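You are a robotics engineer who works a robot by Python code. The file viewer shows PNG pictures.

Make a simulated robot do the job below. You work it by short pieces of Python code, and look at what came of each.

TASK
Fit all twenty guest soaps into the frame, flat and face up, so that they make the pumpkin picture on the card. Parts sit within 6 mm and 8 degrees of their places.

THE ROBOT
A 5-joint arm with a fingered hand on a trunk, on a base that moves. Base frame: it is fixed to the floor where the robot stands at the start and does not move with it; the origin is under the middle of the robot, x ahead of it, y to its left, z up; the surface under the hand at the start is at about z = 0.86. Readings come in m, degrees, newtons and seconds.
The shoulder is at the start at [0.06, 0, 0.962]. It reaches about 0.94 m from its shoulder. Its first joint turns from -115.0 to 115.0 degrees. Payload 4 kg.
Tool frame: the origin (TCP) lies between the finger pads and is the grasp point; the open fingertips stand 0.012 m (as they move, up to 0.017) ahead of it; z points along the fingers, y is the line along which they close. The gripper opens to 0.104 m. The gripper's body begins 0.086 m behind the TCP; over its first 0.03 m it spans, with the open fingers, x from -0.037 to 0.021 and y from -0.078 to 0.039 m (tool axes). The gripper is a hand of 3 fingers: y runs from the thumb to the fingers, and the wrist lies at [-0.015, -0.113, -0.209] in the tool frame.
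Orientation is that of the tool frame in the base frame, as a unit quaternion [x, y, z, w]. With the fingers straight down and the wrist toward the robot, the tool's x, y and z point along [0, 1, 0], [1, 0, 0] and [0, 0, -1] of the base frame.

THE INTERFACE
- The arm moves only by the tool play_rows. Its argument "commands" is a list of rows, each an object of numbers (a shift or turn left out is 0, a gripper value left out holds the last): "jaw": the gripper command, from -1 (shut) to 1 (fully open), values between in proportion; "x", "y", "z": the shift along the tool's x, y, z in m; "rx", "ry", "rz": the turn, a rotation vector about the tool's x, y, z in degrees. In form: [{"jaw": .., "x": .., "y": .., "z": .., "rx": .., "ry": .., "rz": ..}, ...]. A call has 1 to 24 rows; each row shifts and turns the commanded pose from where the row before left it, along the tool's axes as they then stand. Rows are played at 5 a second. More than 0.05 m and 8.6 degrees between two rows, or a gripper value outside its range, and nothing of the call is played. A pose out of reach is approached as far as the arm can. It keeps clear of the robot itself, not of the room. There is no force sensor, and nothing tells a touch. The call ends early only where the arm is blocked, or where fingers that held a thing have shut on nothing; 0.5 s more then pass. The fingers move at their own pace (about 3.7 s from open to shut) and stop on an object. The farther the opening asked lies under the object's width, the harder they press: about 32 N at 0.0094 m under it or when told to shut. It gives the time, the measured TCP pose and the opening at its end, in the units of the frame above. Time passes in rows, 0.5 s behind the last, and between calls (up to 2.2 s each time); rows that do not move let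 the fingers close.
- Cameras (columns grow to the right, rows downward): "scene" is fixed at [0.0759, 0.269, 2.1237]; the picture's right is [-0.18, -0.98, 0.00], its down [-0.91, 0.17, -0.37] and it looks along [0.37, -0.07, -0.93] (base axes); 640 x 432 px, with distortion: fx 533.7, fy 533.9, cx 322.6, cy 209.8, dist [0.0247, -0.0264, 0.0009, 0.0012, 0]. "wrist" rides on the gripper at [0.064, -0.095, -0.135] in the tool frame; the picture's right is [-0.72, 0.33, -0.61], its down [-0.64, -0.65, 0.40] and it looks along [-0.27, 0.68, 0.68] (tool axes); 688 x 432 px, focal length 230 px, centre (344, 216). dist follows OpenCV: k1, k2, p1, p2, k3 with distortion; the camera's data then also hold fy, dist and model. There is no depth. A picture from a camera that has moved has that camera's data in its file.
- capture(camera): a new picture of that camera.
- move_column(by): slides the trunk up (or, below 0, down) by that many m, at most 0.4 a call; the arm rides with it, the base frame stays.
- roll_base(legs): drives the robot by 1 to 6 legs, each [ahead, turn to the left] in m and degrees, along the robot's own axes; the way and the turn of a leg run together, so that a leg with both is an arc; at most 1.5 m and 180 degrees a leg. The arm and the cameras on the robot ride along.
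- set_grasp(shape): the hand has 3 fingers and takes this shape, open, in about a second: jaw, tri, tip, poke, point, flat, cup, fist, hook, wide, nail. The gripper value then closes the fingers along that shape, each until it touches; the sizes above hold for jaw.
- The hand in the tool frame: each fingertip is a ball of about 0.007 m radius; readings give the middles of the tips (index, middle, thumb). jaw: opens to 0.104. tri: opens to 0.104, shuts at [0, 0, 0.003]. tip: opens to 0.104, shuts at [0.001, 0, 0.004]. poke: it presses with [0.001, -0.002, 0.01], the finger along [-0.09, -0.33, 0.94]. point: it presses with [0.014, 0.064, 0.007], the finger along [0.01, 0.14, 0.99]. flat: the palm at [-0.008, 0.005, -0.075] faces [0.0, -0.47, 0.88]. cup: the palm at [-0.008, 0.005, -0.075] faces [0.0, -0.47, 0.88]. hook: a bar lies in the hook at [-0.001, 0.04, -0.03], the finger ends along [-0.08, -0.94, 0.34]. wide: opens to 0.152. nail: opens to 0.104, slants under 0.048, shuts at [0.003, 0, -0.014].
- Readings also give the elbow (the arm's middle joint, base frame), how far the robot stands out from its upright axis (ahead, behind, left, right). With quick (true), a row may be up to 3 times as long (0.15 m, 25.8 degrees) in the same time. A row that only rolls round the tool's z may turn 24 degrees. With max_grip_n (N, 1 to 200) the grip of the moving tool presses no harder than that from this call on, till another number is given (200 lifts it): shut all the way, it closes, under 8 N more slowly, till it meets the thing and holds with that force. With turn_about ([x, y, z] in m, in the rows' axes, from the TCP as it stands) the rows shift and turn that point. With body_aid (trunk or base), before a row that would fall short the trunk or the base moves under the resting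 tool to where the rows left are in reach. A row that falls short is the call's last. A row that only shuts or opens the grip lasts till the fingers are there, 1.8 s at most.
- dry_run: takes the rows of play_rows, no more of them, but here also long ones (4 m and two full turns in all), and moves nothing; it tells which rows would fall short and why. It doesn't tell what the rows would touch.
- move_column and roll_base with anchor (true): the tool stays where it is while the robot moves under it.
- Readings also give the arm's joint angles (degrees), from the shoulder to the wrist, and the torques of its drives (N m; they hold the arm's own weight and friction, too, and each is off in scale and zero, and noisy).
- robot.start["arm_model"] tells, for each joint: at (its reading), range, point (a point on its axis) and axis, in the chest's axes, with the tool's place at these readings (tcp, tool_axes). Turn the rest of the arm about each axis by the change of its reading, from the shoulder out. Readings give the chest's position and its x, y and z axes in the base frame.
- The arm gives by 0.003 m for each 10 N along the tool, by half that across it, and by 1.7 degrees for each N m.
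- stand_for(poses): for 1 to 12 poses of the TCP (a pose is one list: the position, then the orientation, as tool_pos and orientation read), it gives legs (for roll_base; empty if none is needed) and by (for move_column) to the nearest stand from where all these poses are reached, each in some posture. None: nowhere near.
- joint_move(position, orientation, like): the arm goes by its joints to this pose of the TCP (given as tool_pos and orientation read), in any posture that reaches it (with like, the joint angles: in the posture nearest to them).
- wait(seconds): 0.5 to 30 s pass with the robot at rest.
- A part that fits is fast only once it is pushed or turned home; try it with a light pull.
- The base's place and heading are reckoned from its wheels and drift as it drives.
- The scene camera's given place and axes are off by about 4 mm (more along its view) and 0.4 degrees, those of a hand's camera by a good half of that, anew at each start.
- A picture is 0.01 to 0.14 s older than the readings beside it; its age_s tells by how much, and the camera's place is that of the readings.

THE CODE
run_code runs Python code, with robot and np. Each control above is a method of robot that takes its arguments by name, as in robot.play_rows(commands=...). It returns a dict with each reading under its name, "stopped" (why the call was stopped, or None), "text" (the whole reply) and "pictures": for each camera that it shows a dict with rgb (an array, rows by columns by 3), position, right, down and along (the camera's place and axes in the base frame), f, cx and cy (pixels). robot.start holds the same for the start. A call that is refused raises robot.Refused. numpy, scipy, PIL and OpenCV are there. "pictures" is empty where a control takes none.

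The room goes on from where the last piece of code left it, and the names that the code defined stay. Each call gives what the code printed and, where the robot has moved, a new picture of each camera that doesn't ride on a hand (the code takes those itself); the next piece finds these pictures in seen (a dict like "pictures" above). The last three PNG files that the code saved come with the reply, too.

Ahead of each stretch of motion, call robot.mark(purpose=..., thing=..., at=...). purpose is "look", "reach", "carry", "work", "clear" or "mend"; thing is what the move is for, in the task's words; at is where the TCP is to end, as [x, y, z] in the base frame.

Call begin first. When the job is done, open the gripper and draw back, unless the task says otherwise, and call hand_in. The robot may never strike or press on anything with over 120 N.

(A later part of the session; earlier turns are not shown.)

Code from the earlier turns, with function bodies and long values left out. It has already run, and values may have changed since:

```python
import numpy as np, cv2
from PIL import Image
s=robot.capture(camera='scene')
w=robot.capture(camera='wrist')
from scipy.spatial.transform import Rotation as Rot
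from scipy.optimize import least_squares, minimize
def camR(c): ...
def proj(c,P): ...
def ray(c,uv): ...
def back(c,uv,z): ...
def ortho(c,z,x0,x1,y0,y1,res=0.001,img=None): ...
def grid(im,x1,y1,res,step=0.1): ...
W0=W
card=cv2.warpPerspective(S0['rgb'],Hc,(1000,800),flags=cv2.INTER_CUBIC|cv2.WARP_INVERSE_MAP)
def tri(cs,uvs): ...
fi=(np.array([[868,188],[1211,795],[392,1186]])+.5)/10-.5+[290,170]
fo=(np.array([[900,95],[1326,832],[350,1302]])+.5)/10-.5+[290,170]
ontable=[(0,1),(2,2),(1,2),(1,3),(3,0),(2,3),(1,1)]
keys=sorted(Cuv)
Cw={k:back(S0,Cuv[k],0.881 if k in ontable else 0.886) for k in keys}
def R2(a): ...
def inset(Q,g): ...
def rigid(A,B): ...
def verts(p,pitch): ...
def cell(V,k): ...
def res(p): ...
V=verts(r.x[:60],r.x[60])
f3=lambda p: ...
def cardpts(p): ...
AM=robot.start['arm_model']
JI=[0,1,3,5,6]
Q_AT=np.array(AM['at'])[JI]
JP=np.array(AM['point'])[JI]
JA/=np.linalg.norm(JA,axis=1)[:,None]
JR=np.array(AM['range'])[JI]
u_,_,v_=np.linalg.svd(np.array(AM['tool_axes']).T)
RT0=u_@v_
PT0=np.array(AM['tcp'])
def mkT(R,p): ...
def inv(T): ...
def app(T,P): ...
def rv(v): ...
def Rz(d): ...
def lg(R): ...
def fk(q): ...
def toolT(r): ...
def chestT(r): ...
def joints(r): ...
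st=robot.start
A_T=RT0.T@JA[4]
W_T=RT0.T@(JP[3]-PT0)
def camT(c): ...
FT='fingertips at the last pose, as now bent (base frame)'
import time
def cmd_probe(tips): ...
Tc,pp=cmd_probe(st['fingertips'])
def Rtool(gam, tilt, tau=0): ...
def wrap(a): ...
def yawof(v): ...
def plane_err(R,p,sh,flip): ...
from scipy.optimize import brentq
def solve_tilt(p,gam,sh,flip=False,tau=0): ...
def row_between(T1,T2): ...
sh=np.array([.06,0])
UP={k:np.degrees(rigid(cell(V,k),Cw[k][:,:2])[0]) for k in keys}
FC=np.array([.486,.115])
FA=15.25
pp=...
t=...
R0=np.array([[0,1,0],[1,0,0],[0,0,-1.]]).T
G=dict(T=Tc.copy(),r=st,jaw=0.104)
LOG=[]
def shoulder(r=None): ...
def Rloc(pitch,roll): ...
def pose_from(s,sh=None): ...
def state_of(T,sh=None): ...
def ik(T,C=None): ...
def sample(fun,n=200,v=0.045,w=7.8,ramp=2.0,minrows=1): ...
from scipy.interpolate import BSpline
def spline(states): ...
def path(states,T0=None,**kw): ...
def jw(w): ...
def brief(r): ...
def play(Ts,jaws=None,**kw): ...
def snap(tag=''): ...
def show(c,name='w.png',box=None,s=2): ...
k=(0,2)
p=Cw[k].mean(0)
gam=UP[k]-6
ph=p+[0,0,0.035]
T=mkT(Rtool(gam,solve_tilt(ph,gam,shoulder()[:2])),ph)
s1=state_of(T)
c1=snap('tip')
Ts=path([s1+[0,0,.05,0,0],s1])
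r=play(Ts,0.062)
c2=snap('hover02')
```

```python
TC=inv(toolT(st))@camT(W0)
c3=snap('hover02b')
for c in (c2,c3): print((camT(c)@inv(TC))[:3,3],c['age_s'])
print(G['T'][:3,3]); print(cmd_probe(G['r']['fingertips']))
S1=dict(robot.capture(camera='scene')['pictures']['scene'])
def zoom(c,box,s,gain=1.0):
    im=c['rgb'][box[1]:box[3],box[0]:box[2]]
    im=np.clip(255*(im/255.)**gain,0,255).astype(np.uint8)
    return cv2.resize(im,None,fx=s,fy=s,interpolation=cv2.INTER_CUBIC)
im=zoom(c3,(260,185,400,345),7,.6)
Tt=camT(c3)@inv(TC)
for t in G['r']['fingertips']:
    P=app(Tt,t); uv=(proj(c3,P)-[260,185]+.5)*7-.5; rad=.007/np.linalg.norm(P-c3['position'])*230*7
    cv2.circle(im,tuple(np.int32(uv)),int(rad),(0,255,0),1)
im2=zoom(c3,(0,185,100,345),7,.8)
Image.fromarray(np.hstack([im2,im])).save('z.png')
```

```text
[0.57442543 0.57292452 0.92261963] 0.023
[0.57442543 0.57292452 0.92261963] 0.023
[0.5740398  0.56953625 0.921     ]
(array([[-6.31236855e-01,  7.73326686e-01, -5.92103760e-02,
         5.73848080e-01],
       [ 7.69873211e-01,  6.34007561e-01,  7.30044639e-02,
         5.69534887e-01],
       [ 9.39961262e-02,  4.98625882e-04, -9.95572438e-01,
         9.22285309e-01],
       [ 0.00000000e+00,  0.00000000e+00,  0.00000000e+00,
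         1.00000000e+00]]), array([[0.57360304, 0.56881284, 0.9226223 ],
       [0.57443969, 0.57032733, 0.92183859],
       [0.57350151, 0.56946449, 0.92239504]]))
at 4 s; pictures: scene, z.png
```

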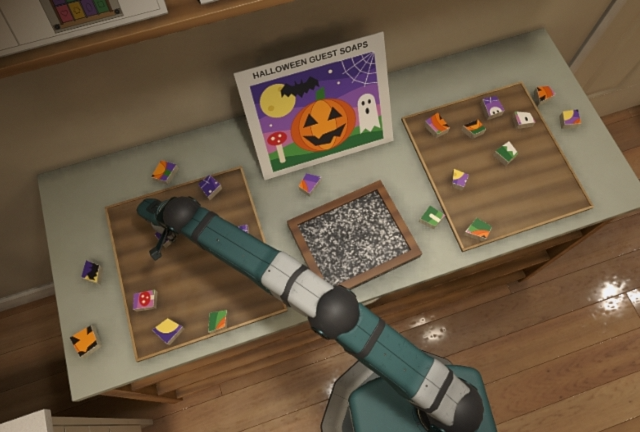

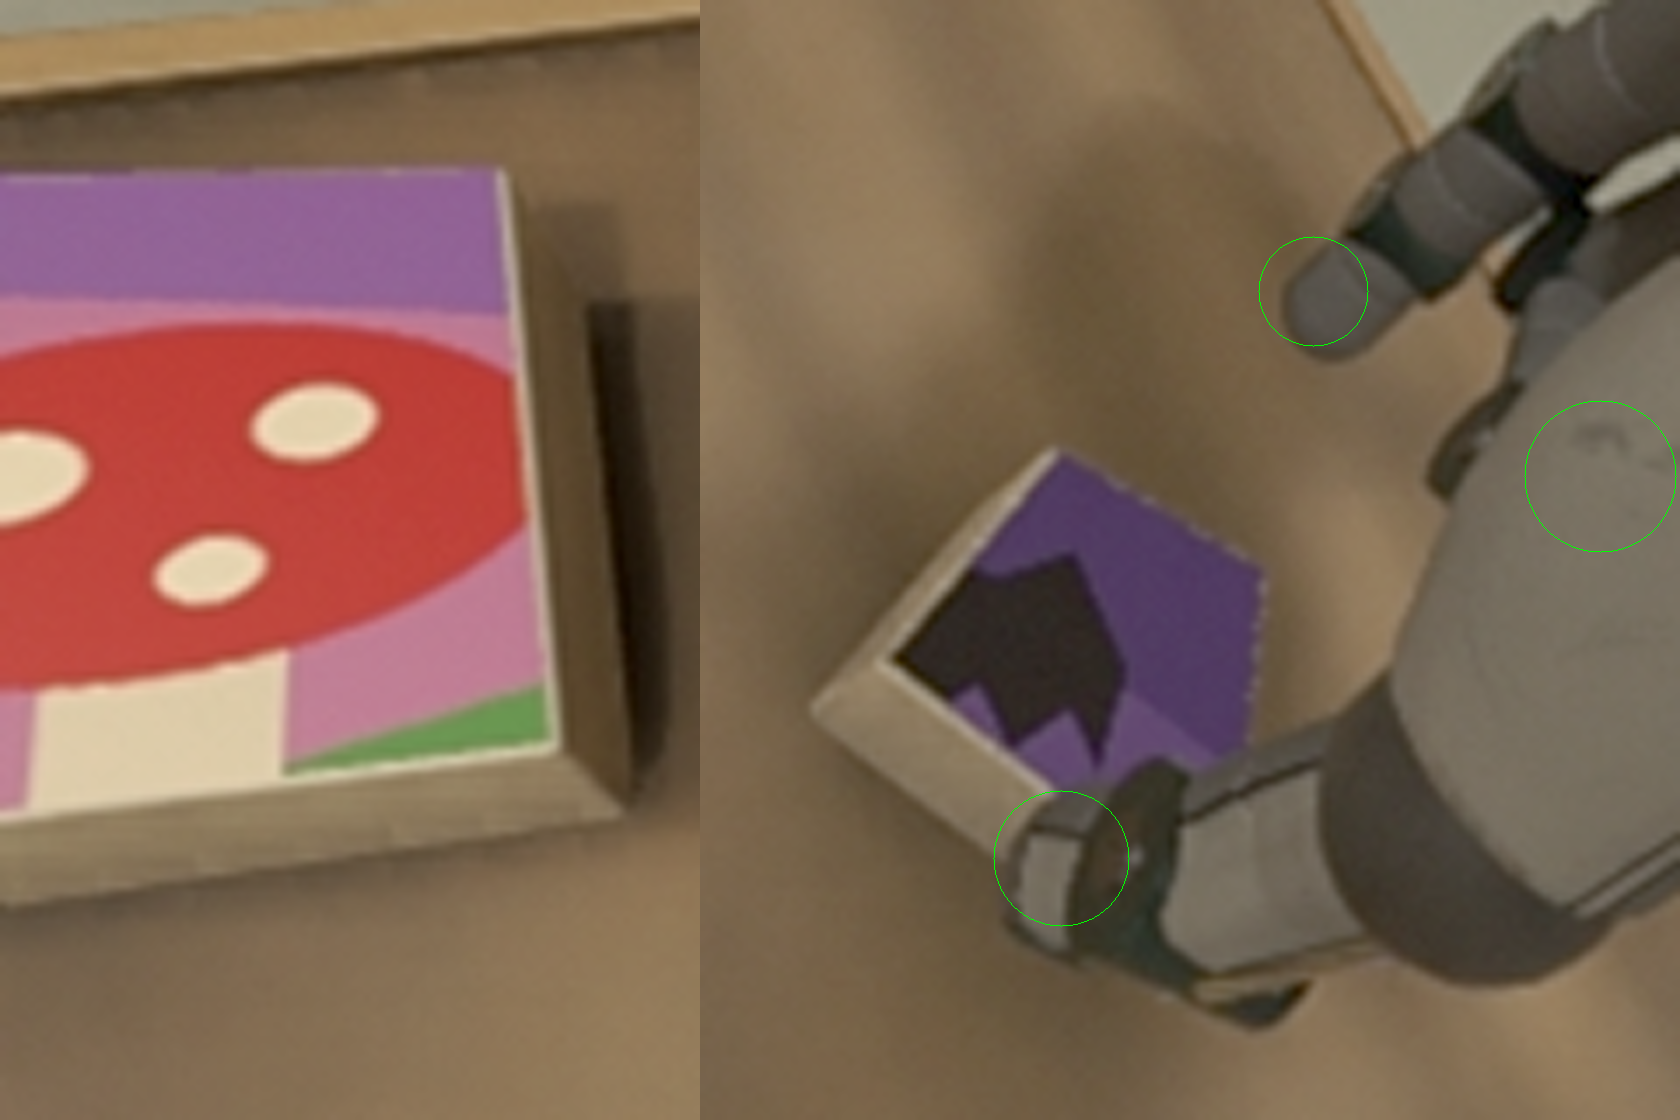

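```python
from scipy.ndimage import map_coordinates, gaussian_filter1d
def se3(v): return mkT(rv(v[3:6]),v[:3])
def se2(v,z=0.): 
    c,s=np.cos(v[2]),np.sin(v[2]); return np.array([[c,-s,0,v[0]],[s,c,0,v[1]],[0,0,1,z],[0,0,0,1.]])
TC=mkT((inv(Tc)@camT(W0))[:3,:3],[0.064,-0.095,-0.135])
X={};PRI={};FAC={}
def var(name,val,sig,mean=None):
    val=np.atleast_1d(np.array(val,float)); X[name]=val.copy(); PRI[name]=(val.copy() if mean is None else np.array(mean,float),np.broadcast_to(np.array(sig,float),val.shape).copy())
D2R=np.pi/180
var('he',np.zeros(6),[.002]*3+[.25*D2R]*3); var('in',[0,-.25,-.25],[.2,.4,.4]); var('sc',np.zeros(6),[.004,.004,.008]+[.4*D2R]*3)
var('ztab',.858,.01); var('ztray',.862,.01); var('zfl',.863,.01); var('h',.023,.002); var('hr',.006,.004); var('ch',.0008,.0005)
var('F',[.486,.115,15.25*D2R],[.02,.02,.05]); var('Fd',[.181,.2243,.0205],[.004,.004,.003]); var('pitch',.044,.0001); var('ins',.001,.001)
var(('b',0),np.zeros(3),1e-6); G['stand']=0; STANDC={0:np.zeros(2)}
V44=V/0.04284844*.044
for r_ in range(5):
    for c_ in range(6): var(('v',r_,c_),V44[r_,c_]-[(2-r_)*.044,(2.5-c_)*.044],[1e-6 if r_ in(0,4) else .003,1e-6 if c_ in(0,5) else .003])
def vtx(r,c): return X['v',r,c]+X['pitch'][0]*np.array([2-r,2.5-c])
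def cellX(k): r,c=k; return np.array([vtx(r,c),vtx(r,c+1),vtx(r+1,c+1),vtx(r+1,c)])
def centroid(Q):
    x,y=Q[:,0],Q[:,1]; x1,y1=np.roll(x,-1),np.roll(y,-1); a=x*y1-x1*y
    return np.array([((x+x1)*a).sum(),((y+y1)*a).sum()])/(3*a.sum())
CEN={k:centroid(cellX(k)) for k in keys}; CUR={}; SUP={}
for k in keys:
    var(('sh',k),(inset(cellX(k),.001)-CEN[k]).ravel(),.005)
    r_,c_=k
    FAC['link',k]=([('sh',k),'pitch','ins',('v',r_,c_),('v',r_,c_+1),('v',r_+1,c_+1),('v',r_+1,c_)],(lambda k=k:(X['sh',k]-(inset(cellX(k),X['ins'][0])-CEN[k]).ravel())/.00012),False)
    th,t=rigid(X['sh',k].reshape(4,2),Cw[k][:,:2]); n=('p',k,0); var(n,[*t,th],[.03,.03,.3]); CUR[k]=n; SUP[n]='ztab' if k in ontable else 'ztray'
def baseT(j):
    c=np.r_[STANDC[j],0]; return mkT(np.eye(3),c)@se2(X['b',j])@mkT(np.eye(3),-c)
def toolW(c): return baseT(c['stand'])@c['T']@se3(X['n',c['i']])
def camvars(c): return ['sc'] if 'dist' in c else ['he','in',('n',c['i']),('b',c['stand'])]
def camW(c): return c['T']@se3(X['sc']) if 'dist' in c else toolW(c)@TC@se3(X['he'])
def cam(c):
    T=camW(c); d=dict(c); d.update(position=T[:3,3],right=T[:3,0],down=T[:3,1],along=T[:3,2])
    if 'dist' not in c: d.update(f=c['f']+X['in'][0],cx=c['cx']+X['in'][1],cy=c['cy']+X['in'][2])
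    return d
def normed(c,uv):
    if 'dist' in c: return ray(c,uv)@camR(c).T
    return np.c_[(uv[:,0]-c['cx']-X['in'][1])/(c['f']+X['in'][0]),(uv[:,1]-c['cy']-X['in'][2])/(c['f']+X['in'][0]),np.ones(len(uv))]
def reg(c):
    if 'dist' in c: c['T']=camT(c); c['i']=len(LOG); LOG.append(c); return c
    c['stand']=G['stand']; A=camT(c)@inv(TC); B=toolT(c['r'])
    c['T']=mkT(A[:3,:3]@rv(.5*lg(A[:3,:3].T@B[:3,:3])),(A[:3,3]+B[:3,3])/2)
    var(('n',c['i']),np.zeros(6),[.0007]*3+[.1*D2R]*3); return c
def pieceT(n,c=None):   # origin: middle of the top face
    if n[0]=='g': return toolW(c)@GREF[n]@se3(X[n])
    return se2(X[n],X[SUP[n]][0]+X['h'][0])
def piecevars(n): return [n,('sh',n[1]),'h','ch']+([] if n[0]=='g' else [SUP[n]])
GREF={}
def grow(Q,g):
    e=np.roll(Q,-1,0)-Q; nn=np.c_[-e[:,1],e[:,0]]/np.linalg.norm(e,axis=1)[:,None]; m=np.roll(nn,1,0)
    return Q+g*(nn+m)/(1+(nn*m).sum(1))[:,None]
def prism(k):
    Q=X['sh',k].reshape(4,2); B=grow(Q,X['ch'][0]); z=np.ones((4,1))
    return np.r_[np.c_[Q,0*z],np.c_[B,-X['ch'][0]*z],np.c_[B,-X['h'][0]*z]]
def framepts():
    a,b,w=X['Fd']; a/=2;b/=2; s=np.array([[1,1],[1,-1],[-1,-1],[-1,1.]]); z=np.ones((4,1))
    return app(se2(X['F'],X['zfl'][0]),np.r_[np.c_[s*[a,b],z*X['hr'][0]],np.c_[s*[a+w,b+w],z*X['hr'][0]],np.c_[s*[a,b],0*z]])
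FV=['F','Fd','zfl','hr']
def linefac(c,ptsfun,vs,E,uv,sig):
    xn=normed(c,uv) if 'dist' in c else None
    def f():
        P=app(inv(camW(c)),ptsfun()); L=np.cross(P[E[:,0]],P[E[:,1]]); L/=np.linalg.norm(L[:,:2],axis=1)[:,None]
        return (L*(xn if xn is not None else normed(c,uv))).sum(1)*c['f']/sig
    return (camvars(c)+vs,f,True)
import scipy.linalg as sla
def solve(free=None,it=3,facs=None,cov=False):
    free=list(X) if free is None else list(dict.fromkeys(free)); off={};N=0
    for n in free: off[n]=N; N+=len(X[n])
    fl=[f for f in (FAC.values() if facs is None else facs) if any(v in off for v in f[0])]
    for _ in range(it):
        H=np.zeros((N,N)); g=np.zeros(N)
        for n in free:
            m,s=PRI[n]; i=np.arange(off[n],off[n]+len(m)); H[i,i]+=1/s**2; g[i]+=(X[n]-m)/s**2
        for vs,f,rob in fl:
            r0=f(); J=[];idx=[]
            for v in vs:
                if v not in off: continue
                for j in range(len(X[v])):
                    X[v][j]+=1e-6; J.append((f()-r0)/1e-6); X[v][j]-=1e-6; idx.append(off[v]+j)
            J=np.array(J); w=1/(1+(r0/1.0)**2) if rob else np.ones(len(r0))
            H[np.ix_(idx,idx)]+=(J*w)@J.T; g[idx]+=(J*w)@r0
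        d=1/np.sqrt(np.diag(H)); cf=sla.cho_factor(H*d*d[:,None]); dx=-d*sla.cho_solve(cf,g*d)
        for n in free: X[n]+=dx[off[n]:off[n]+len(X[n])]
    if cov:
        sd=np.sqrt(np.diag(sla.cho_solve(cf,np.eye(N))))*d; return {n:sd[off[n]:off[n]+len(X[n])] for n in free}
def samp(c,uv):
    if 'fl' not in c: c['fl']=c['rgb'].astype(np.float32)
    u=np.ascontiguousarray(uv,np.float32); sh=u.shape[:-1]; u=u.reshape(-1,sh[-1],2)
    return cv2.remap(c['fl'],u[...,0],u[...,1],cv2.INTER_LINEAR,borderMode=cv2.BORDER_REPLICATE).reshape(*sh,3)
def handmask(c):
    if 'mask' in c: return c['mask']
    m=np.zeros(c['rgb'].shape[:2],np.uint8); m[:3]=1;m[-3:]=1;m[:,:3]=1;m[:,-3:]=1
    if 'dist' not in c:
        cv2.fillPoly(m,[np.int32([[408,168],[425,160],[490,175],[580,195],[600,213],[688,190],[688,432],[545,432],[532,380],[450,285],[385,322],[362,327],[347,308],[349,285],[357,276],[362,252],[375,215],[390,190]])],1)
        a=np.clip((c['r']['gripper_width']-.0628)/(.0987-.0628),-1.3,1)
        P1=np.array([[304,303],[312,296],[326,292],[334,293],[352,285],[362,322],[348,328],[340,333],[312,324],[302,317]],float)
        P2=np.array([[290,335],[302,324],[320,302],[330,291],[346,286],[362,320],[346,340],[335,348],[304,360],[289,353]],float)
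        cv2.fillPoly(m,[np.int32(np.round(P1+a*(P2-P1) if a>0 else P1+a*THD))],1)
    c['mask']=m; return m
THD=np.array([[-14,30],[-12,28],[-6,14],[-4,6],[-3,2],[0,0],[-2,8],[-5,12],[-8,28],[-13,30]],float)
def masked(c,uv):
    m=handmask(c); return m[np.clip(np.round(uv[...,1]).astype(int),0,m.shape[0]-1),np.clip(np.round(uv[...,0]).astype(int),0,m.shape[1]-1)]>0
def occl(c,cc,skip,insts,depth):
    m=np.zeros(c['rgb'].shape[:2],np.uint8)
    for n in insts:
        if n==skip: continue
        P=app(pieceT(n,c),prism(n[1]))
        if ((P-cc['position'])@cc['along']).min()<.02: continue
        if depth(P): cv2.fillConvexPoly(m,cv2.convexHull(np.int32(np.clip(proj(cc,P),-3000,3000)*16)),1,shift=4)
    return cv2.dilate(m,np.ones((3,3),np.uint8))
def inm(m,uv): return m[np.clip(np.round(uv[...,1]).astype(int),0,m.shape[0]-1),np.clip(np.round(uv[...,0]).astype(int),0,m.shape[1]-1)]>0
cardf=card.astype(np.float32)
def tex(k,xy):
    q=(xy+CEN[k])/X['pitch'][0]*200; return cv2.remap(cardf,np.float32(500-q[:,1])[None],np.float32(400-q[:,0])[None],cv2.INTER_LINEAR,borderMode=cv2.BORDER_REPLICATE)[0]
def edge_find(c,cc,A,B,inside,mode,rng,occ,step=2.5,thr=9):
    if min((A-cc['position'])@cc['along'],(B-cc['position'])@cc['along'])<.02:
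        da,db=(A-cc['position'])@cc['along'],(B-cc['position'])@cc['along']
        if max(da,db)<.03: return np.zeros((0,2))
        M=A+(B-A)*(.02-da)/(db-da); A,B=(M,B) if da<db else (A,M)
    a,b=proj(cc,np.array([A,B])); L=np.linalg.norm(b-a)
    if L<6: return np.zeros((0,2))
    t=np.linspace(2/L,1-2/L,max(2,int((L-4)/step)+1))
    uv=proj(cc,A+t[:,None]*(B-A)) if 'dist' in c else a+t[:,None]*(b-a)
    nn=np.array([a[1]-b[1],b[0]-a[0]])/L
    if nn@(proj(cc,(A+B)/2+.001*inside)-proj(cc,(A+B)/2))>0: nn=-nn
    ok=~(masked(c,uv)|masked(c,uv+2*nn)|masked(c,uv-2*nn)|inm(occ,uv)); uv=uv[ok]
    if len(uv)==0: return uv
    s=np.arange(-rng-2.5,rng+2.51,.1); pr=sum(samp(c,uv[:,None]+s[None,:,None]*nn+d*(b-a)/L) for d in(-.8,0,.8))/3
    g=gaussian_filter1d(pr,5,axis=1,order=1)*10
    if mode=='cream':
        inn=np.roll(pr,16,axis=1); d=np.array([235,215,175.])-inn; dn=np.linalg.norm(d,axis=2); m=(g*d).sum(2)/(dn+1e-6)
        sat=(inn.max(2)-inn.min(2))/(inn.max(2)+1); m[(inn[...,1]>110)&(sat<.36)&(inn[...,0]>=inn[...,1])&(inn[...,1]>inn[...,2])]=0
    elif mode=='dark': m=-g.sum(2)/np.sqrt(3)
    elif mode=='wood': m=-(g[...,0]-g[...,2]*1.2)*1.0
    else: m=np.linalg.norm(g,axis=2)
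    pk=(m>np.roll(m,1,1))&(m>=np.roll(m,-1,1))&(np.roll(m,1,1)>0)&(np.roll(m,-1,1)>0)&(np.abs(s)<=rng)
    sc=np.where(pk,m*np.exp(-.5*(s/rng)**2),0); i=sc.argmax(1); ok=sc.max(1)>thr
    return (uv+s[i][:,None]*nn)[ok]
OBS={}
def meas_piece(c,n,rng=1.5,insts=None,sides=True):
    cc=cam(c); T=pieceT(n,c); P=app(T,prism(n[1])); C=cc['position']; insts=list(c['cur'].values()) if insts is None else insts
    FAC.pop((c['i'],n),None); OBS.pop((c['i'],n),None)
    if ((P-C)@cc['along']).min()<.03 or masked(c,proj(cc,P)).all(): return 0
    occ=occl(c,cc,n,insts,lambda Q:Q[:4,2].mean()>P[:4,2].mean()+.006)
    E=[];U=[];S_=[]; cen=P[:4].mean(0); vis=[]
    for i in range(4):
        j=(i+1)%4; nn=np.cross(T[:3,2],P[j]-P[i]); nn/=np.linalg.norm(nn); v=C-(P[i]+P[j])/2; v/=np.linalg.norm(v); vis.append(v@nn)
        near=v@nn>-.25
        u=edge_find(c,cc,P[i],P[j],-nn,'cream' if (near and 'dist' not in c) else 'any',rng,occ); U+=list(u); E+=[(i,j)]*len(u); S_+=[.45 if near else .55]*len(u)
    if sides and 'dist' not in c and (n[0]=='g' or SUP[n]!='zfl'):
        occ=occl(c,cc,n,insts,lambda Q:np.linalg.norm(Q.mean(0)[:2]-C[:2])<np.linalg.norm(P.mean(0)[:2]-C[:2]) or Q[:4,2].mean()>P[:4,2].mean()+.006)
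        for i in range(4):
            j=(i+1)%4
            if vis[i]>.15:
                u=edge_find(c,cc,P[8+i],P[8+j],T[:3,2],'any',rng,occ,thr=6); U+=list(u); E+=[(8+i,8+j)]*len(u); S_+=[.8]*len(u)
            if max(vis[i],vis[i-1])>.15 and min(abs(vis[i]),abs(vis[i-1]))>.08:
                u=edge_find(c,cc,P[4+i],P[8+i],cen-P[i],'any',rng,occ,thr=6); U+=list(u); E+=[(4+i,8+i)]*len(u); S_+=[.8]*len(u)
    if len(U)<8: return 0
    E=np.array(E);U=np.array(U); OBS[c['i'],n]=(E,U)
    if 'dist' in c:
        FAC[c['i'],n]=linefac(c,lambda:app(pieceT(n,c),np.c_[grow(X['sh',n[1]].reshape(4,2),X['sb'][0]),np.zeros(4)]),piecevars(n)+['sb'],E,U,np.array(S_))
    else: FAC[c['i'],n]=linefac(c,lambda:app(pieceT(n,c),prism(n[1])),piecevars(n),E,U,np.array(S_))
    return len(U)
var('sb',.0003,.0005)
def meas_frame(c,rng=1.5):
    cc=cam(c); P=framepts(); C=cc['position']; occ=occl(c,cc,None,c['cur'].values(),lambda Q:True); occ=cv2.dilate(occ,np.ones((3,3),np.uint8)); E=[];U=[]
    for i in range(4):
        j=(i+1)%4; nn=np.cross([0,0,1],P[j]-P[i]); nn/=np.linalg.norm(nn)
        v=C-P[i]; wall=-(v@nn)/v[2]
        u=edge_find(c,cc,P[i],P[j],nn,'dark' if (wall>.15 and 'dist' not in c) else 'wood',rng,occ,step=6,thr=5); U+=list(u);E+=[(i,j)]*len(u)
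        v=C-P[4+i]; wall=(v@nn)/v[2]
        if wall>.15 or wall<0:
            u=edge_find(c,cc,P[4+i],P[4+j],-nn,'dark' if wall>.15 else 'any',rng,occ,step=6,thr=5); U+=list(u);E+=[(4+i,4+j)]*len(u)
    FAC.pop((c['i'],'F'),None)
    if len(U)<8: return 0
    E=np.array(E);U=np.array(U); OBS[c['i'],'F']=(E,U); FAC[c['i'],'F']=linefac(c,framepts,FV,E,U,.5); return len(U)
def coarse(c,n,R=8):
    # best pixel shift of the card's pattern for this soap
    cc=cam(c); k=n[1]; Q=grow(X['sh',k].reshape(4,2),-.0008); a=np.linspace(0,1,18); A,B=[x.ravel()[:,None] for x in np.meshgrid(a,a)]
    xy=(Q[0]*(1-A)+Q[1]*A)*(1-B)+(Q[3]*(1-A)+Q[2]*A)*B; t=tex(k,xy); P=app(pieceT(n,c),np.c_[xy,np.zeros(len(xy))])
    if ((P-cc['position'])@cc['along']).min()<.03: return None
    uv=proj(cc,P); d=np.arange(-R,R+.1,.5); D=np.stack(np.meshgrid(d,d),-1).reshape(-1,2); U=uv[None]+D[:,None]
    ok=~masked(c,U)
    if ok[len(D)//2].mean()<.4: return None
    o=np.log(samp(c,U)+20)-np.log(t+20); gain=np.clip((o.mean(2)*ok).sum(1)/(ok.sum(1)+1e-9),-.35,.3)
    e=(np.minimum(np.linalg.norm(o-gain[:,None,None],axis=2),.7)*ok).sum(1)/(ok.sum(1)+1e-9)+(ok.mean(1)<.3)
    i=e.argmin(); return D[i],e[i],uv[ok[i]].mean(0),xy[ok[i]].mean(0)
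def coarsefac(c,n,R=8):
    z=coarse(c,n,R)
    if z is None or z[1]>.42: return None
    p=np.r_[z[3],0]; uv=proj(cam(c),app(pieceT(n,c),p))+z[0]
    return (camvars(c)+piecevars(n),lambda:(proj(cam(c),app(pieceT(n,c),p))-uv)/.7,False),z[0],z[1]
def overlay(c,box=None,s=2,gain=.8,extra=(),pts=True,lines=True):
    box=box or (0,0,c['rgb'].shape[1],c['rgb'].shape[0]); im=zoom(c,box,s,gain); cc=cam(c)
    f=lambda uv:np.int32(np.clip(((uv-box[:2]+.5)*s-.5),-9000,9000)*16)
    def poly(P,col):
        P=np.concatenate([np.linspace(P[i],P[(i+1)%len(P)],12) for i in range(len(P))]); ok=((P-cc['position'])@cc['along'])>.02; u=f(proj(cc,P))
        for i in range(len(P)-1):
            if ok[i] and ok[i+1]: cv2.line(im,tuple(u[i]),tuple(u[i+1]),col,1,cv2.LINE_AA,4)
    if lines:
        for n in c['cur'].values(): poly(app(pieceT(n,c),prism(n[1]))[:4],(0,255,255))
        P=framepts(); poly(P[:4],(0,255,0)); poly(P[4:8],(0,255,0))
    for P in extra: poly(P,(255,255,0))
    if pts:
        for (i,n),(E,U) in OBS.items():
            if i==c['i']:
                for u in f(U): cv2.circle(im,tuple(u),20,(255,0,0),-1,cv2.LINE_AA,4)
    return im
def save(im,name): Image.fromarray(im).save(name)
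reg(c1);reg(c3);reg(S1)
m=np.zeros((432,640),np.uint8); cv2.fillPoly(m,[np.int32([[132,200],[190,193],[335,285],[450,360],[500,432],[330,432],[305,318],[165,262],[145,258]])],1); S1['mask']=m
for c in (c1,c3,S1): c['cur']=dict(CUR)
cf=[]
for c in (c1,c3,S1):
    for k in keys:
        z=coarsefac(c,CUR[k],3 if c is S1 else 14)
        if z: cf.append(z[0]); print(c['i'],k,z[1],round(z[2],2),end='; ')
fr=['he','sc','ztab','ztray']+list(CUR.values())+[('n',c1['i']),('n',c3['i'])]
solve(fr,3,cf)
X['zfl'][0]=X['ztab'][0]+.005
Fi=back(cam(S1),fi,X['zfl'][0]+.006); X['F'][:2]=((Fi[0]+Fi[2])/2)[:2]
for rng in (2.5,1.5,1.2):
    for c in (c1,c3,S1):
        for k in keys: meas_piece(c,CUR[k],rng if c is not S1 else 1.2)
        meas_frame(c,rng+.5)
    sd=solve(it=3,cov=True)
def rep(sd):
    for n in ['he','in','sc','ztab','ztray','zfl','h','hr','ch','F','Fd','ins','sb']: print(n,(X[n]*(1 if n=='in' else 1e3)).round(2),'+-',(sd[n]*(1 if n=='in' else 1e3)).round(2))
np.set_printoptions(suppress=True,linewidth=170); print(); rep(sd)
save(overlay(c3,(0,80,480,400),3),'a.png'); save(overlay(c1,(0,0,480,432),3),'b.png')
```

```text
1 (0, 0) [ 3.5 -0.5] 0.14; 1 (0, 1) [3.5 2.5] 0.39; 1 (0, 2) [3. 0.] 0.21; 1 (0, 3) [3.5 0.5] 0.27; 1 (0, 4) [3.5 1. ] 0.25; 1 (1, 2) [0.5 0. ] 0.29; 1 (2, 0) [4. 0.] 0.17; 1 (3, 1) [ 4. -1.] 0.13; 3 (0, 1) [6.5 2. ] 0.3; 3 (0, 2) [7.  1.5] 0.15; 3 (0, 3) [7.5 1.5] 0.19; 3 (2, 0) [5. 0.] 0.17; 4 (0, 0) [-0.5  0. ] 0.13; 4 (0, 1) [ 0.  -0.5] 0.3; 4 (0, 3) [ 0. -1.] 0.18; 4 (1, 0) [-0.5 -0.5] 0.15; 4 (1, 1) [0.5 0. ] 0.2; 4 (1, 2) [-0.5  0.5] 0.21; 4 (1, 3) [0.  0.5] 0.14; 4 (1, 4) [ 0.  -0.5] 0.14; 4 (2, 0) [-0.5  0. ] 0.15; 4 (2, 1) [ 0.5 -0.5] 0.21; 4 (2, 2) [0. 0.] 0.29; 4 (2, 3) [0.5 0.5] 0.26; 4 (2, 4) [0. 0.] 0.11; 4 (3, 0) [-0.5  0. ] 0.15; 4 (3, 1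) [-0.5  0. ] 0.15; 4 (3, 2) [0. 0.] 0.24; 4 (3, 3) [0. 0.] 0.21; 4 (3, 4) [0. 0.] 0.13; 
he [-0.6  -0.16  0.32  2.2   0.17  1.88] +- [1.82 1.81 1.84 2.33 2.11 2.25]
in [-0.04 -0.27 -0.4 ] +- [0.19 0.35 0.35]
sc [ 1.14 -1.24 -1.27  0.77  0.38  3.31] +- [3.17 3.27 3.69 2.63 2.62 2.65]
ztab [857.91] +- [2.24]
ztray [865.72] +- [2.14]
zfl [864.62] +- [4.54]
h [24.34] +- [0.19]
hr [6.26] +- [3.74]
ch [0.65] +- [0.08]
F [485.9  114.07 259.07] +- [2.42 2.26 3.44]
Fd [177.15 222.34  22.01] +- [0.88 1.03 0.31]
ins [1.41] +- [0.09]
sb [0.33] +- [0.09]
at 4 s; pictures: a.png, b.png
```

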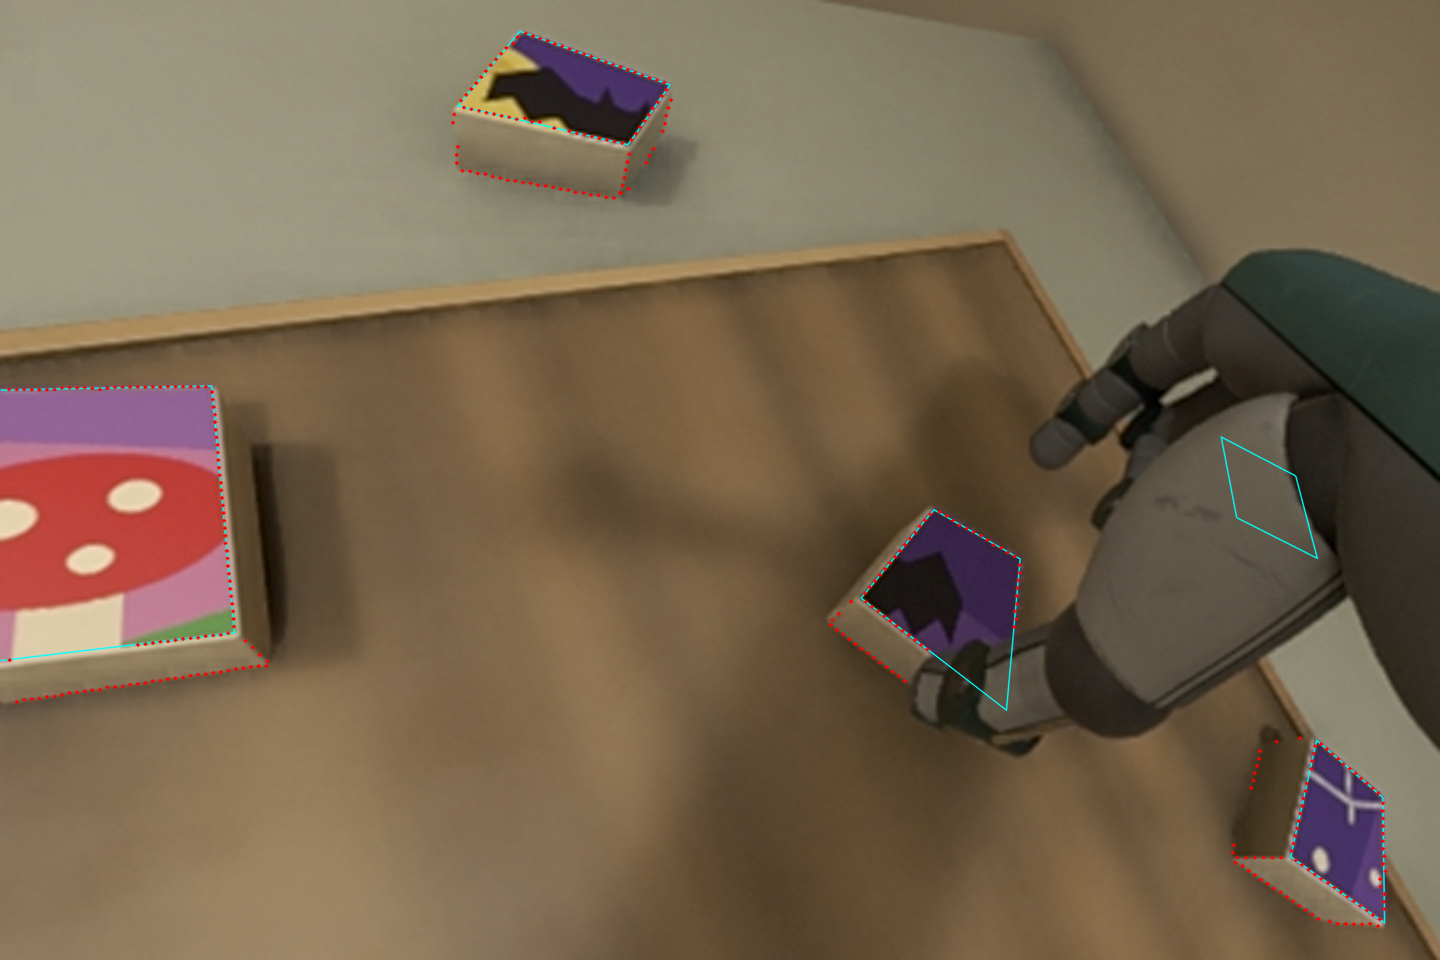

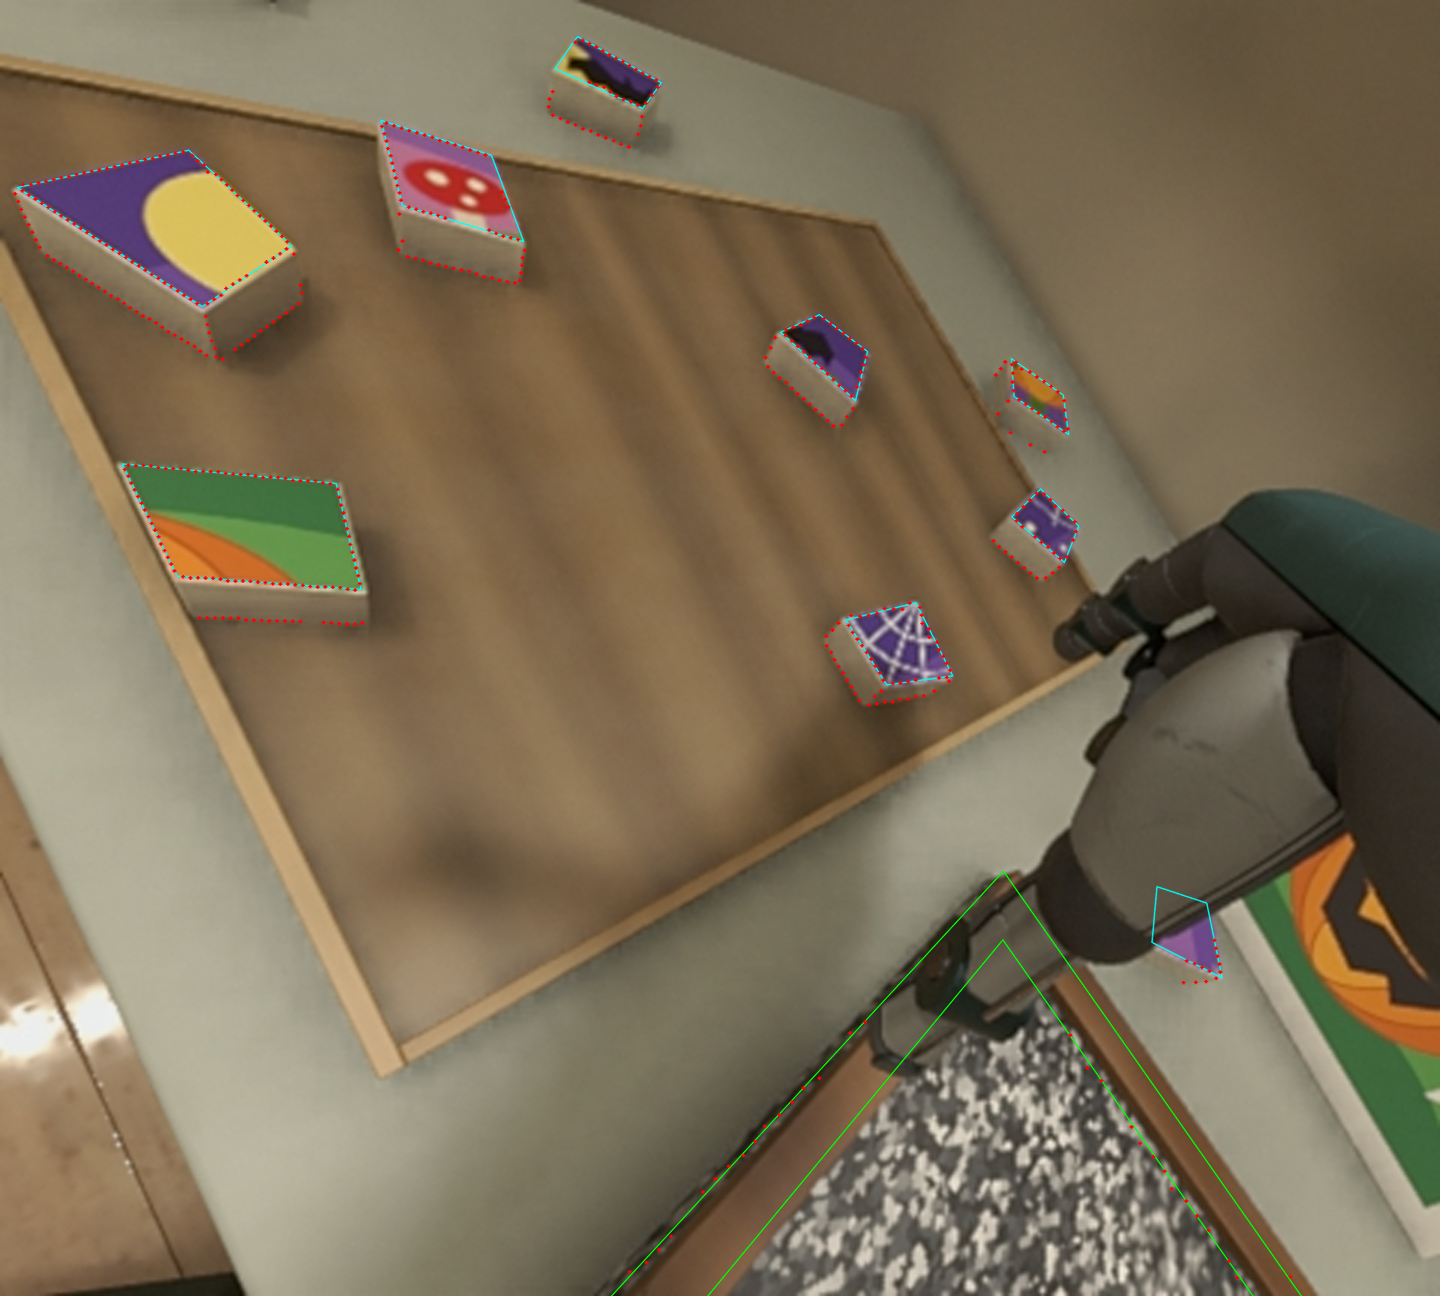

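```python
for c in (c1,c3,S1): FAC.pop((c['i'],'F'),None)
U=(np.array([(318,755),(597,405),(145,757),(548,315),(858,235),(1225,755),(908,205),(1295,757)])+.5)/5-.5+[180,280]
E=np.array([(3,0),(3,0),(7,4),(7,4),(0,1),(0,1),(4,5),(4,5)])
FAC[c1['i'],'F']=linefac(c1,framepts,FV,E,U,.7)[:2]+(False,)
FAC[S1['i'],'F']=(['sc']+FV,lambda:((proj(cam(S1),framepts()[[1,2,3,5,6,7]])-np.r_[fi,fo])/.4).ravel(),False)
solve(it=4)
for _ in range(2):
    for c in (c1,S1): meas_frame(c,1.0)
    sd=solve(it=3,cov=True)
rep(sd)
ims=[]
for c in (c1,c3):
    cc=cam(c)
    for j in (0,2):
        P=app(toolW(c),c['r']['fingertips'][j]); uv=proj(cc,P); b=np.int32(uv)-22; print(uv,b)
        im=zoom(c,(b[0],b[1],b[0]+50,b[1]+44),9,.55); rad=.007/((P-cc['position'])@cc['along'])*230*9
        cv2.circle(im,tuple(np.int32((uv-b+.5)*9-.5)),int(rad),(0,255,0),1); ims.append(im)
save(np.vstack([np.hstack(ims[:2]),np.hstack(ims[2:])]),'z.png')
```

```text
he [-0.56  0.19  0.84  2.1   0.19  1.95] +- [1.82 1.81 1.84 2.32 2.1  2.25]
in [-0.04 -0.16 -0.28] +- [0.19 0.34 0.35]
sc [ 0.82 -0.    0.02  1.88  0.25  2.67] +- [3.16 3.27 3.67 2.63 2.62 2.64]
ztab [857.2] +- [2.24]
ztray [865.03] +- [2.14]
zfl [881.8] +- [4.33]
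h [24.35] +- [0.19]
hr [9.01] +- [3.73]
ch [0.65] +- [0.08]
F [480.7  116.52 259.51] +- [2.29 2.22 3.11]
Fd [177.91 221.04  19.77] +- [0.77 0.96 0.18]
ins [1.39] +- [0.09]
sb [0.3] +- [0.09]
[354.5166059  211.50448764] [332 189]
[298.6990157  341.44071355] [276 319]
[348.33774054 226.84671785] [326 204]
[312.29410625 309.20226475] [290 287]
at 4 s; pictures: z.png
```

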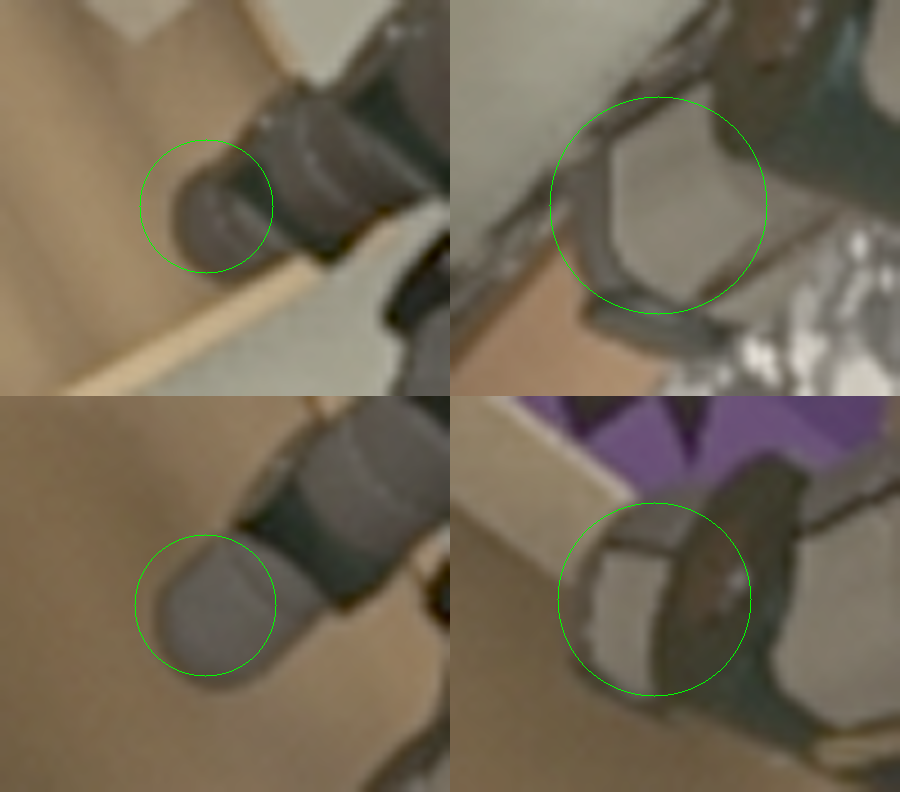

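```python
def tipfac(c,j,uv,sig=1.2):
    t=np.array(c['r']['fingertips'][j]); uv=np.array(uv,float)
    FAC[c['i'],'tip',j]=(['he','in'],lambda:(proj(cam(c),app(toolW(c),t))-uv)/sig,False)
tipfac(c1,0,[357.2,213.5]); tipfac(c3,0,[349.7,229.1]); tipfac(c3,2,[314.5,311.2],2); tipfac(c1,2,[302,343],2)
sd=solve(it=3,cov=True); rep(sd)
PIN=np.array([.0003,-.0002,.004]); RB=.0072
def body(k): return grow(X['sh',k].reshape(4,2),X['ch'][0])
def normals(Q):
    e=np.roll(Q,-1,0)-Q; return np.c_[-e[:,1],e[:,0]]/np.linalg.norm(e,axis=1)[:,None]
def bestm(k,e=0):
    n=normals(body(k)); return yawof(n[e]-n[(e+2)%4])
def pinch(k,m,e=0):
    Q=body(k); n=normals(Q); d=np.array([np.cos(m*D2R),np.sin(m*D2R)]); e2=(e+2)%4
    a=(n[e]@Q[e]+RB)/(n[e]@d); b=(n[e2]@Q[e2]+RB)/(n[e2]@d)
    return d*(a+b)/2, abs(a-b)-2*RB
def O(): return inv(baseT(G['stand']))   # world -> robot's reckoning
def hand_at(pw,gam,flip=False,tau=0,sh=None,Om=None):
    Om=O() if Om is None else Om; sh=shoulder()[:2] if sh is None else sh
    p=app(Om,pw); g=gam+yawof(Om[:3,0]); q=p
    for _ in range(3): t=solve_tilt(q,g,sh,flip,tau); R=Rtool(g,t,tau); q=p-R@PIN
    return mkT(R,q),t
def grasp_pose(k,m,dz,e=0,flip=False,**kw):
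    T=pieceT(CUR[k]); mid,w=pinch(k,m,e)
    H,t=hand_at(app(T,np.r_[mid,dz]),yawof(T[:3,0])+m+180*flip,flip,**kw); return H,t,w
k=(0,2); m=bestm(k); H,t,w=grasp_pose(k,m,-.005); print(m,t,w,H[:3,3],G['T'][:3,3])
robot.mark(purpose='reach',thing='guest soap with the bat wing',at=H[:3,3].tolist())
s1=state_of(H); Ts=path([s1+[0,0,.015,0,0],s1],v=.02)
r=play(Ts+[Ts[-1]]*2,[None]*len(Ts)+[0,0],max_grip_n=8); print(r['fingertips'])
c4=reg(snap('grip02')); c4['cur']=dict(CUR); print(c4['T'][:3,3])
save(np.hstack([zoom(c4,(260,195,400,345),5,.6),overlay(c4,(260,195,400,345),5,.6)]),'z.png')
```

```text
he [-2.05 -1.16  0.43  2.72 -0.32  1.57] +- [0.64 0.73 1.4  2.24 2.05 2.2 ]
in [-0.04 -0.14 -0.23] +- [0.19 0.34 0.35]
sc [ 0.31  0.4  -0.07  1.25 -0.67  1.94] +- [3.1  3.23 3.56 2.47 2.43 2.56]
ztab [857.28] +- [1.67]
ztray [865.12] +- [1.56]
zfl [881.76] +- [4.15]
h [24.34] +- [0.19]
hr [9.] +- [3.73]
ch [0.65] +- [0.08]
F [479.82 118.43 260.3 ] +- [1.72 1.28 3.03]
Fd [177.85 220.96  19.77] +- [0.77 0.95 0.18]
ins [1.39] +- [0.09]
sb [0.29] +- [0.09]
-5.414966817703307 4.331397532696023 0.0401390653347877 [0.57665667 0.56894856 0.88842417] [0.5740398  0.56953625 0.921     ]
t 7.4 pos [0.5772, 0.569, 0.889] w 0.0 q [-46.3  54.   47.6  41.    7.2] err mm [0.5 0.1 0.6] deg [-0.3  -0.03  0.08] 
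[[0.0029, 0.003, 0.0033], [-0.0085, -0.0045, -0.0483], [0.0003, -0.008, 0.0032]]
[0.57687202 0.56866457 0.88976515]
at 7 s; pictures: scene, z.png
```

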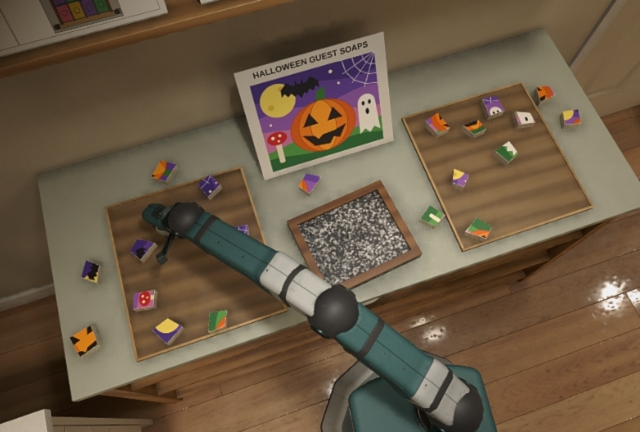

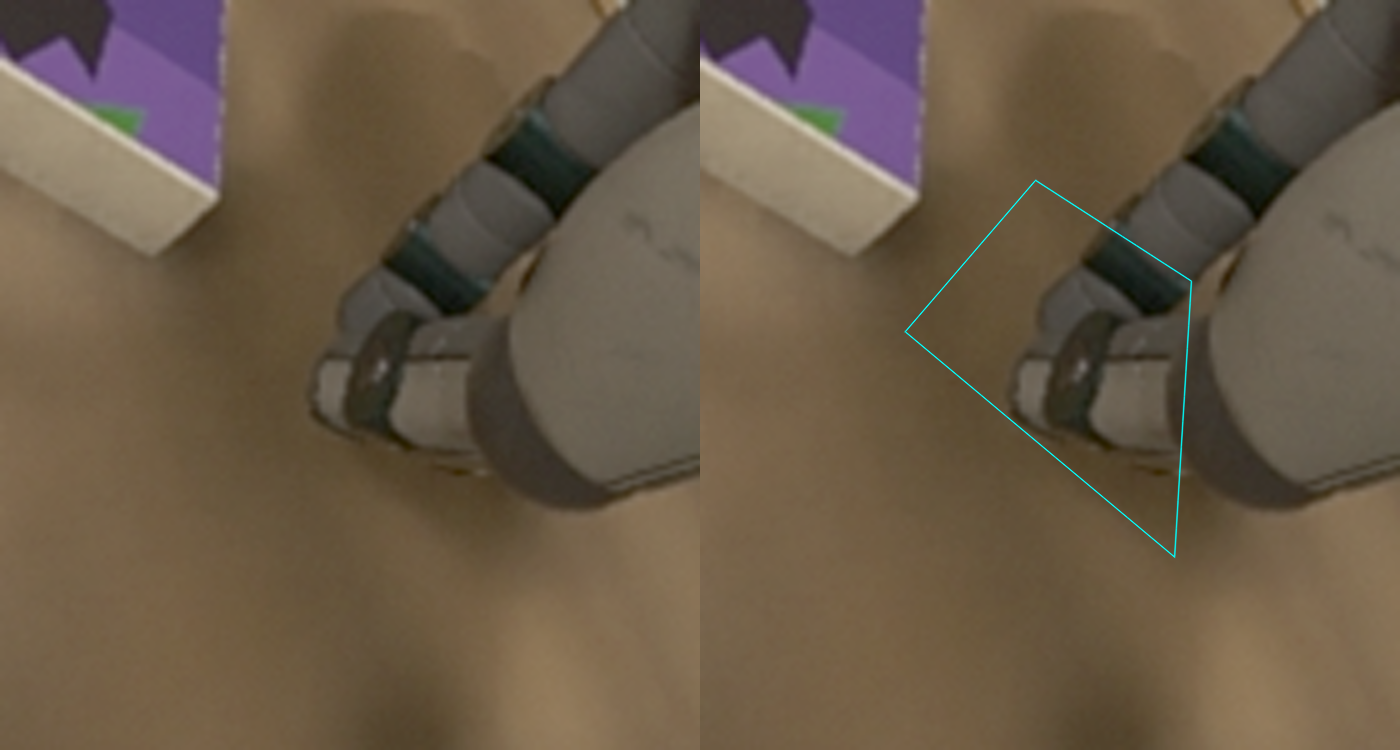

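```python
for T in Ts: print(T[:3,3].round(4),np.degrees(lg(T[:3,:3].T@H[:3,:3])).round(2))
print(r['text'])
def newinst(k,val,sup,sig=(.03,.03,.3)):
    n=('p',k,len([v for v in X if isinstance(v,tuple) and v[0] in('p','g') and v[1]==k])); var(n,val,sig); SUP[n]=sup; CUR[k]=n; return n
old=CUR[0,2]; P=app(pieceT(old),prism((0,2)))
d=back(cam(c4),np.array([260+220/5,195+190/5]),P[2,2])-P[2]
n=newinst((0,2),X[old]+[d[0],d[1],0],'ztray'); c4['cur']=dict(CUR)
for rng in (4,2.5,1.5,1.2):
    for k in keys: meas_piece(c4,CUR[k],rng)
    solve([n,('n',c4['i'])])
sd=solve(it=2,cov=True); rep(sd)
print(X[old],X[n],np.linalg.norm((X[n]-X[old])[:2]),yawof(X[n]-X[old]),(X[n]-X[old])[2]/D2R, yawof(H[:3,0]))
save(overlay(c4,None,2),'a.png')
```

```text
[0.5747 0.5694 0.9163] [ 0.08 -0.78 -0.94]
[0.5759 0.5691 0.9048] [ 0.03 -0.29 -0.34]
[0.5766 0.569  0.8932] [ 0.   -0.03 -0.03]
[0.5767 0.5689 0.8884] [-0. -0.  0.]
t: 7.4
tool_pos: [0.5772, 0.569, 0.889]
orientation: [0.418, 0.907, 0.018, -0.033]
gripper_width: 0.0
shape: tip
fingertips: [[0.0029, 0.003, 0.0033], [-0.0085, -0.0045, -0.0483], [0.0003, -0.008, 0.0032]]
joint angles: [-46.3, 54.0, 0.0, 47.6, 0.0, 41.0, 7.2]
joint torques: [0.23, -16.75, -0.38, -7.77, 0.03, -0.37, -0.03]
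elbow: [0.266, 0.2145, 1.134]
joints allow a turn about the tool's z of: [0.0, 0.0]
trunk travel left (down, up): [-0.475, 0.515]
robot x, y, heading: [-0.0012, 0.0003, 0.1]
stands out: [0.627, 0.286, 0.605, 0.326]
chest position: [0.0, -0.0003, 0.9618]
chest axes: [[1.0, 0.0, 0.0], [0.0, 1.0, -0.0002], [0.0, 0.0002, 1.0]]
he [-2.   -1.32  0.48  1.85 -0.78  1.49] +- [0.61 0.71 1.4  1.98 1.78 2.04]
in [-0.07 -0.18 -0.25] +- [0.19 0.34 0.34]
sc [-0.35  0.45  1.56  1.12 -0.13  2.46] +- [3.05 3.2  3.34 2.43 2.37 2.41]
ztab [857.84] +- [1.55]
ztray [865.55] +- [1.46]
zfl [882.32] +- [4.12]
h [24.45] +- [0.15]
hr [9.09] +- [3.72]
ch [0.55] +- [0.04]
F [479.43 118.61 259.72] +- [1.69 1.25 2.89]
Fd [177.53 220.61  19.73] +- [0.73 0.92 0.18]
ins [1.41] +- [0.09]
sb [0.27] +- [0.09]
[0.57470616 0.56758025 0.80370188] [0.55077853 0.62889553 0.90111284] 0.06581865467495696 111.3176851416062 5.581237190746511 130.60301442052838
at 7 s; pictures: a.png
```

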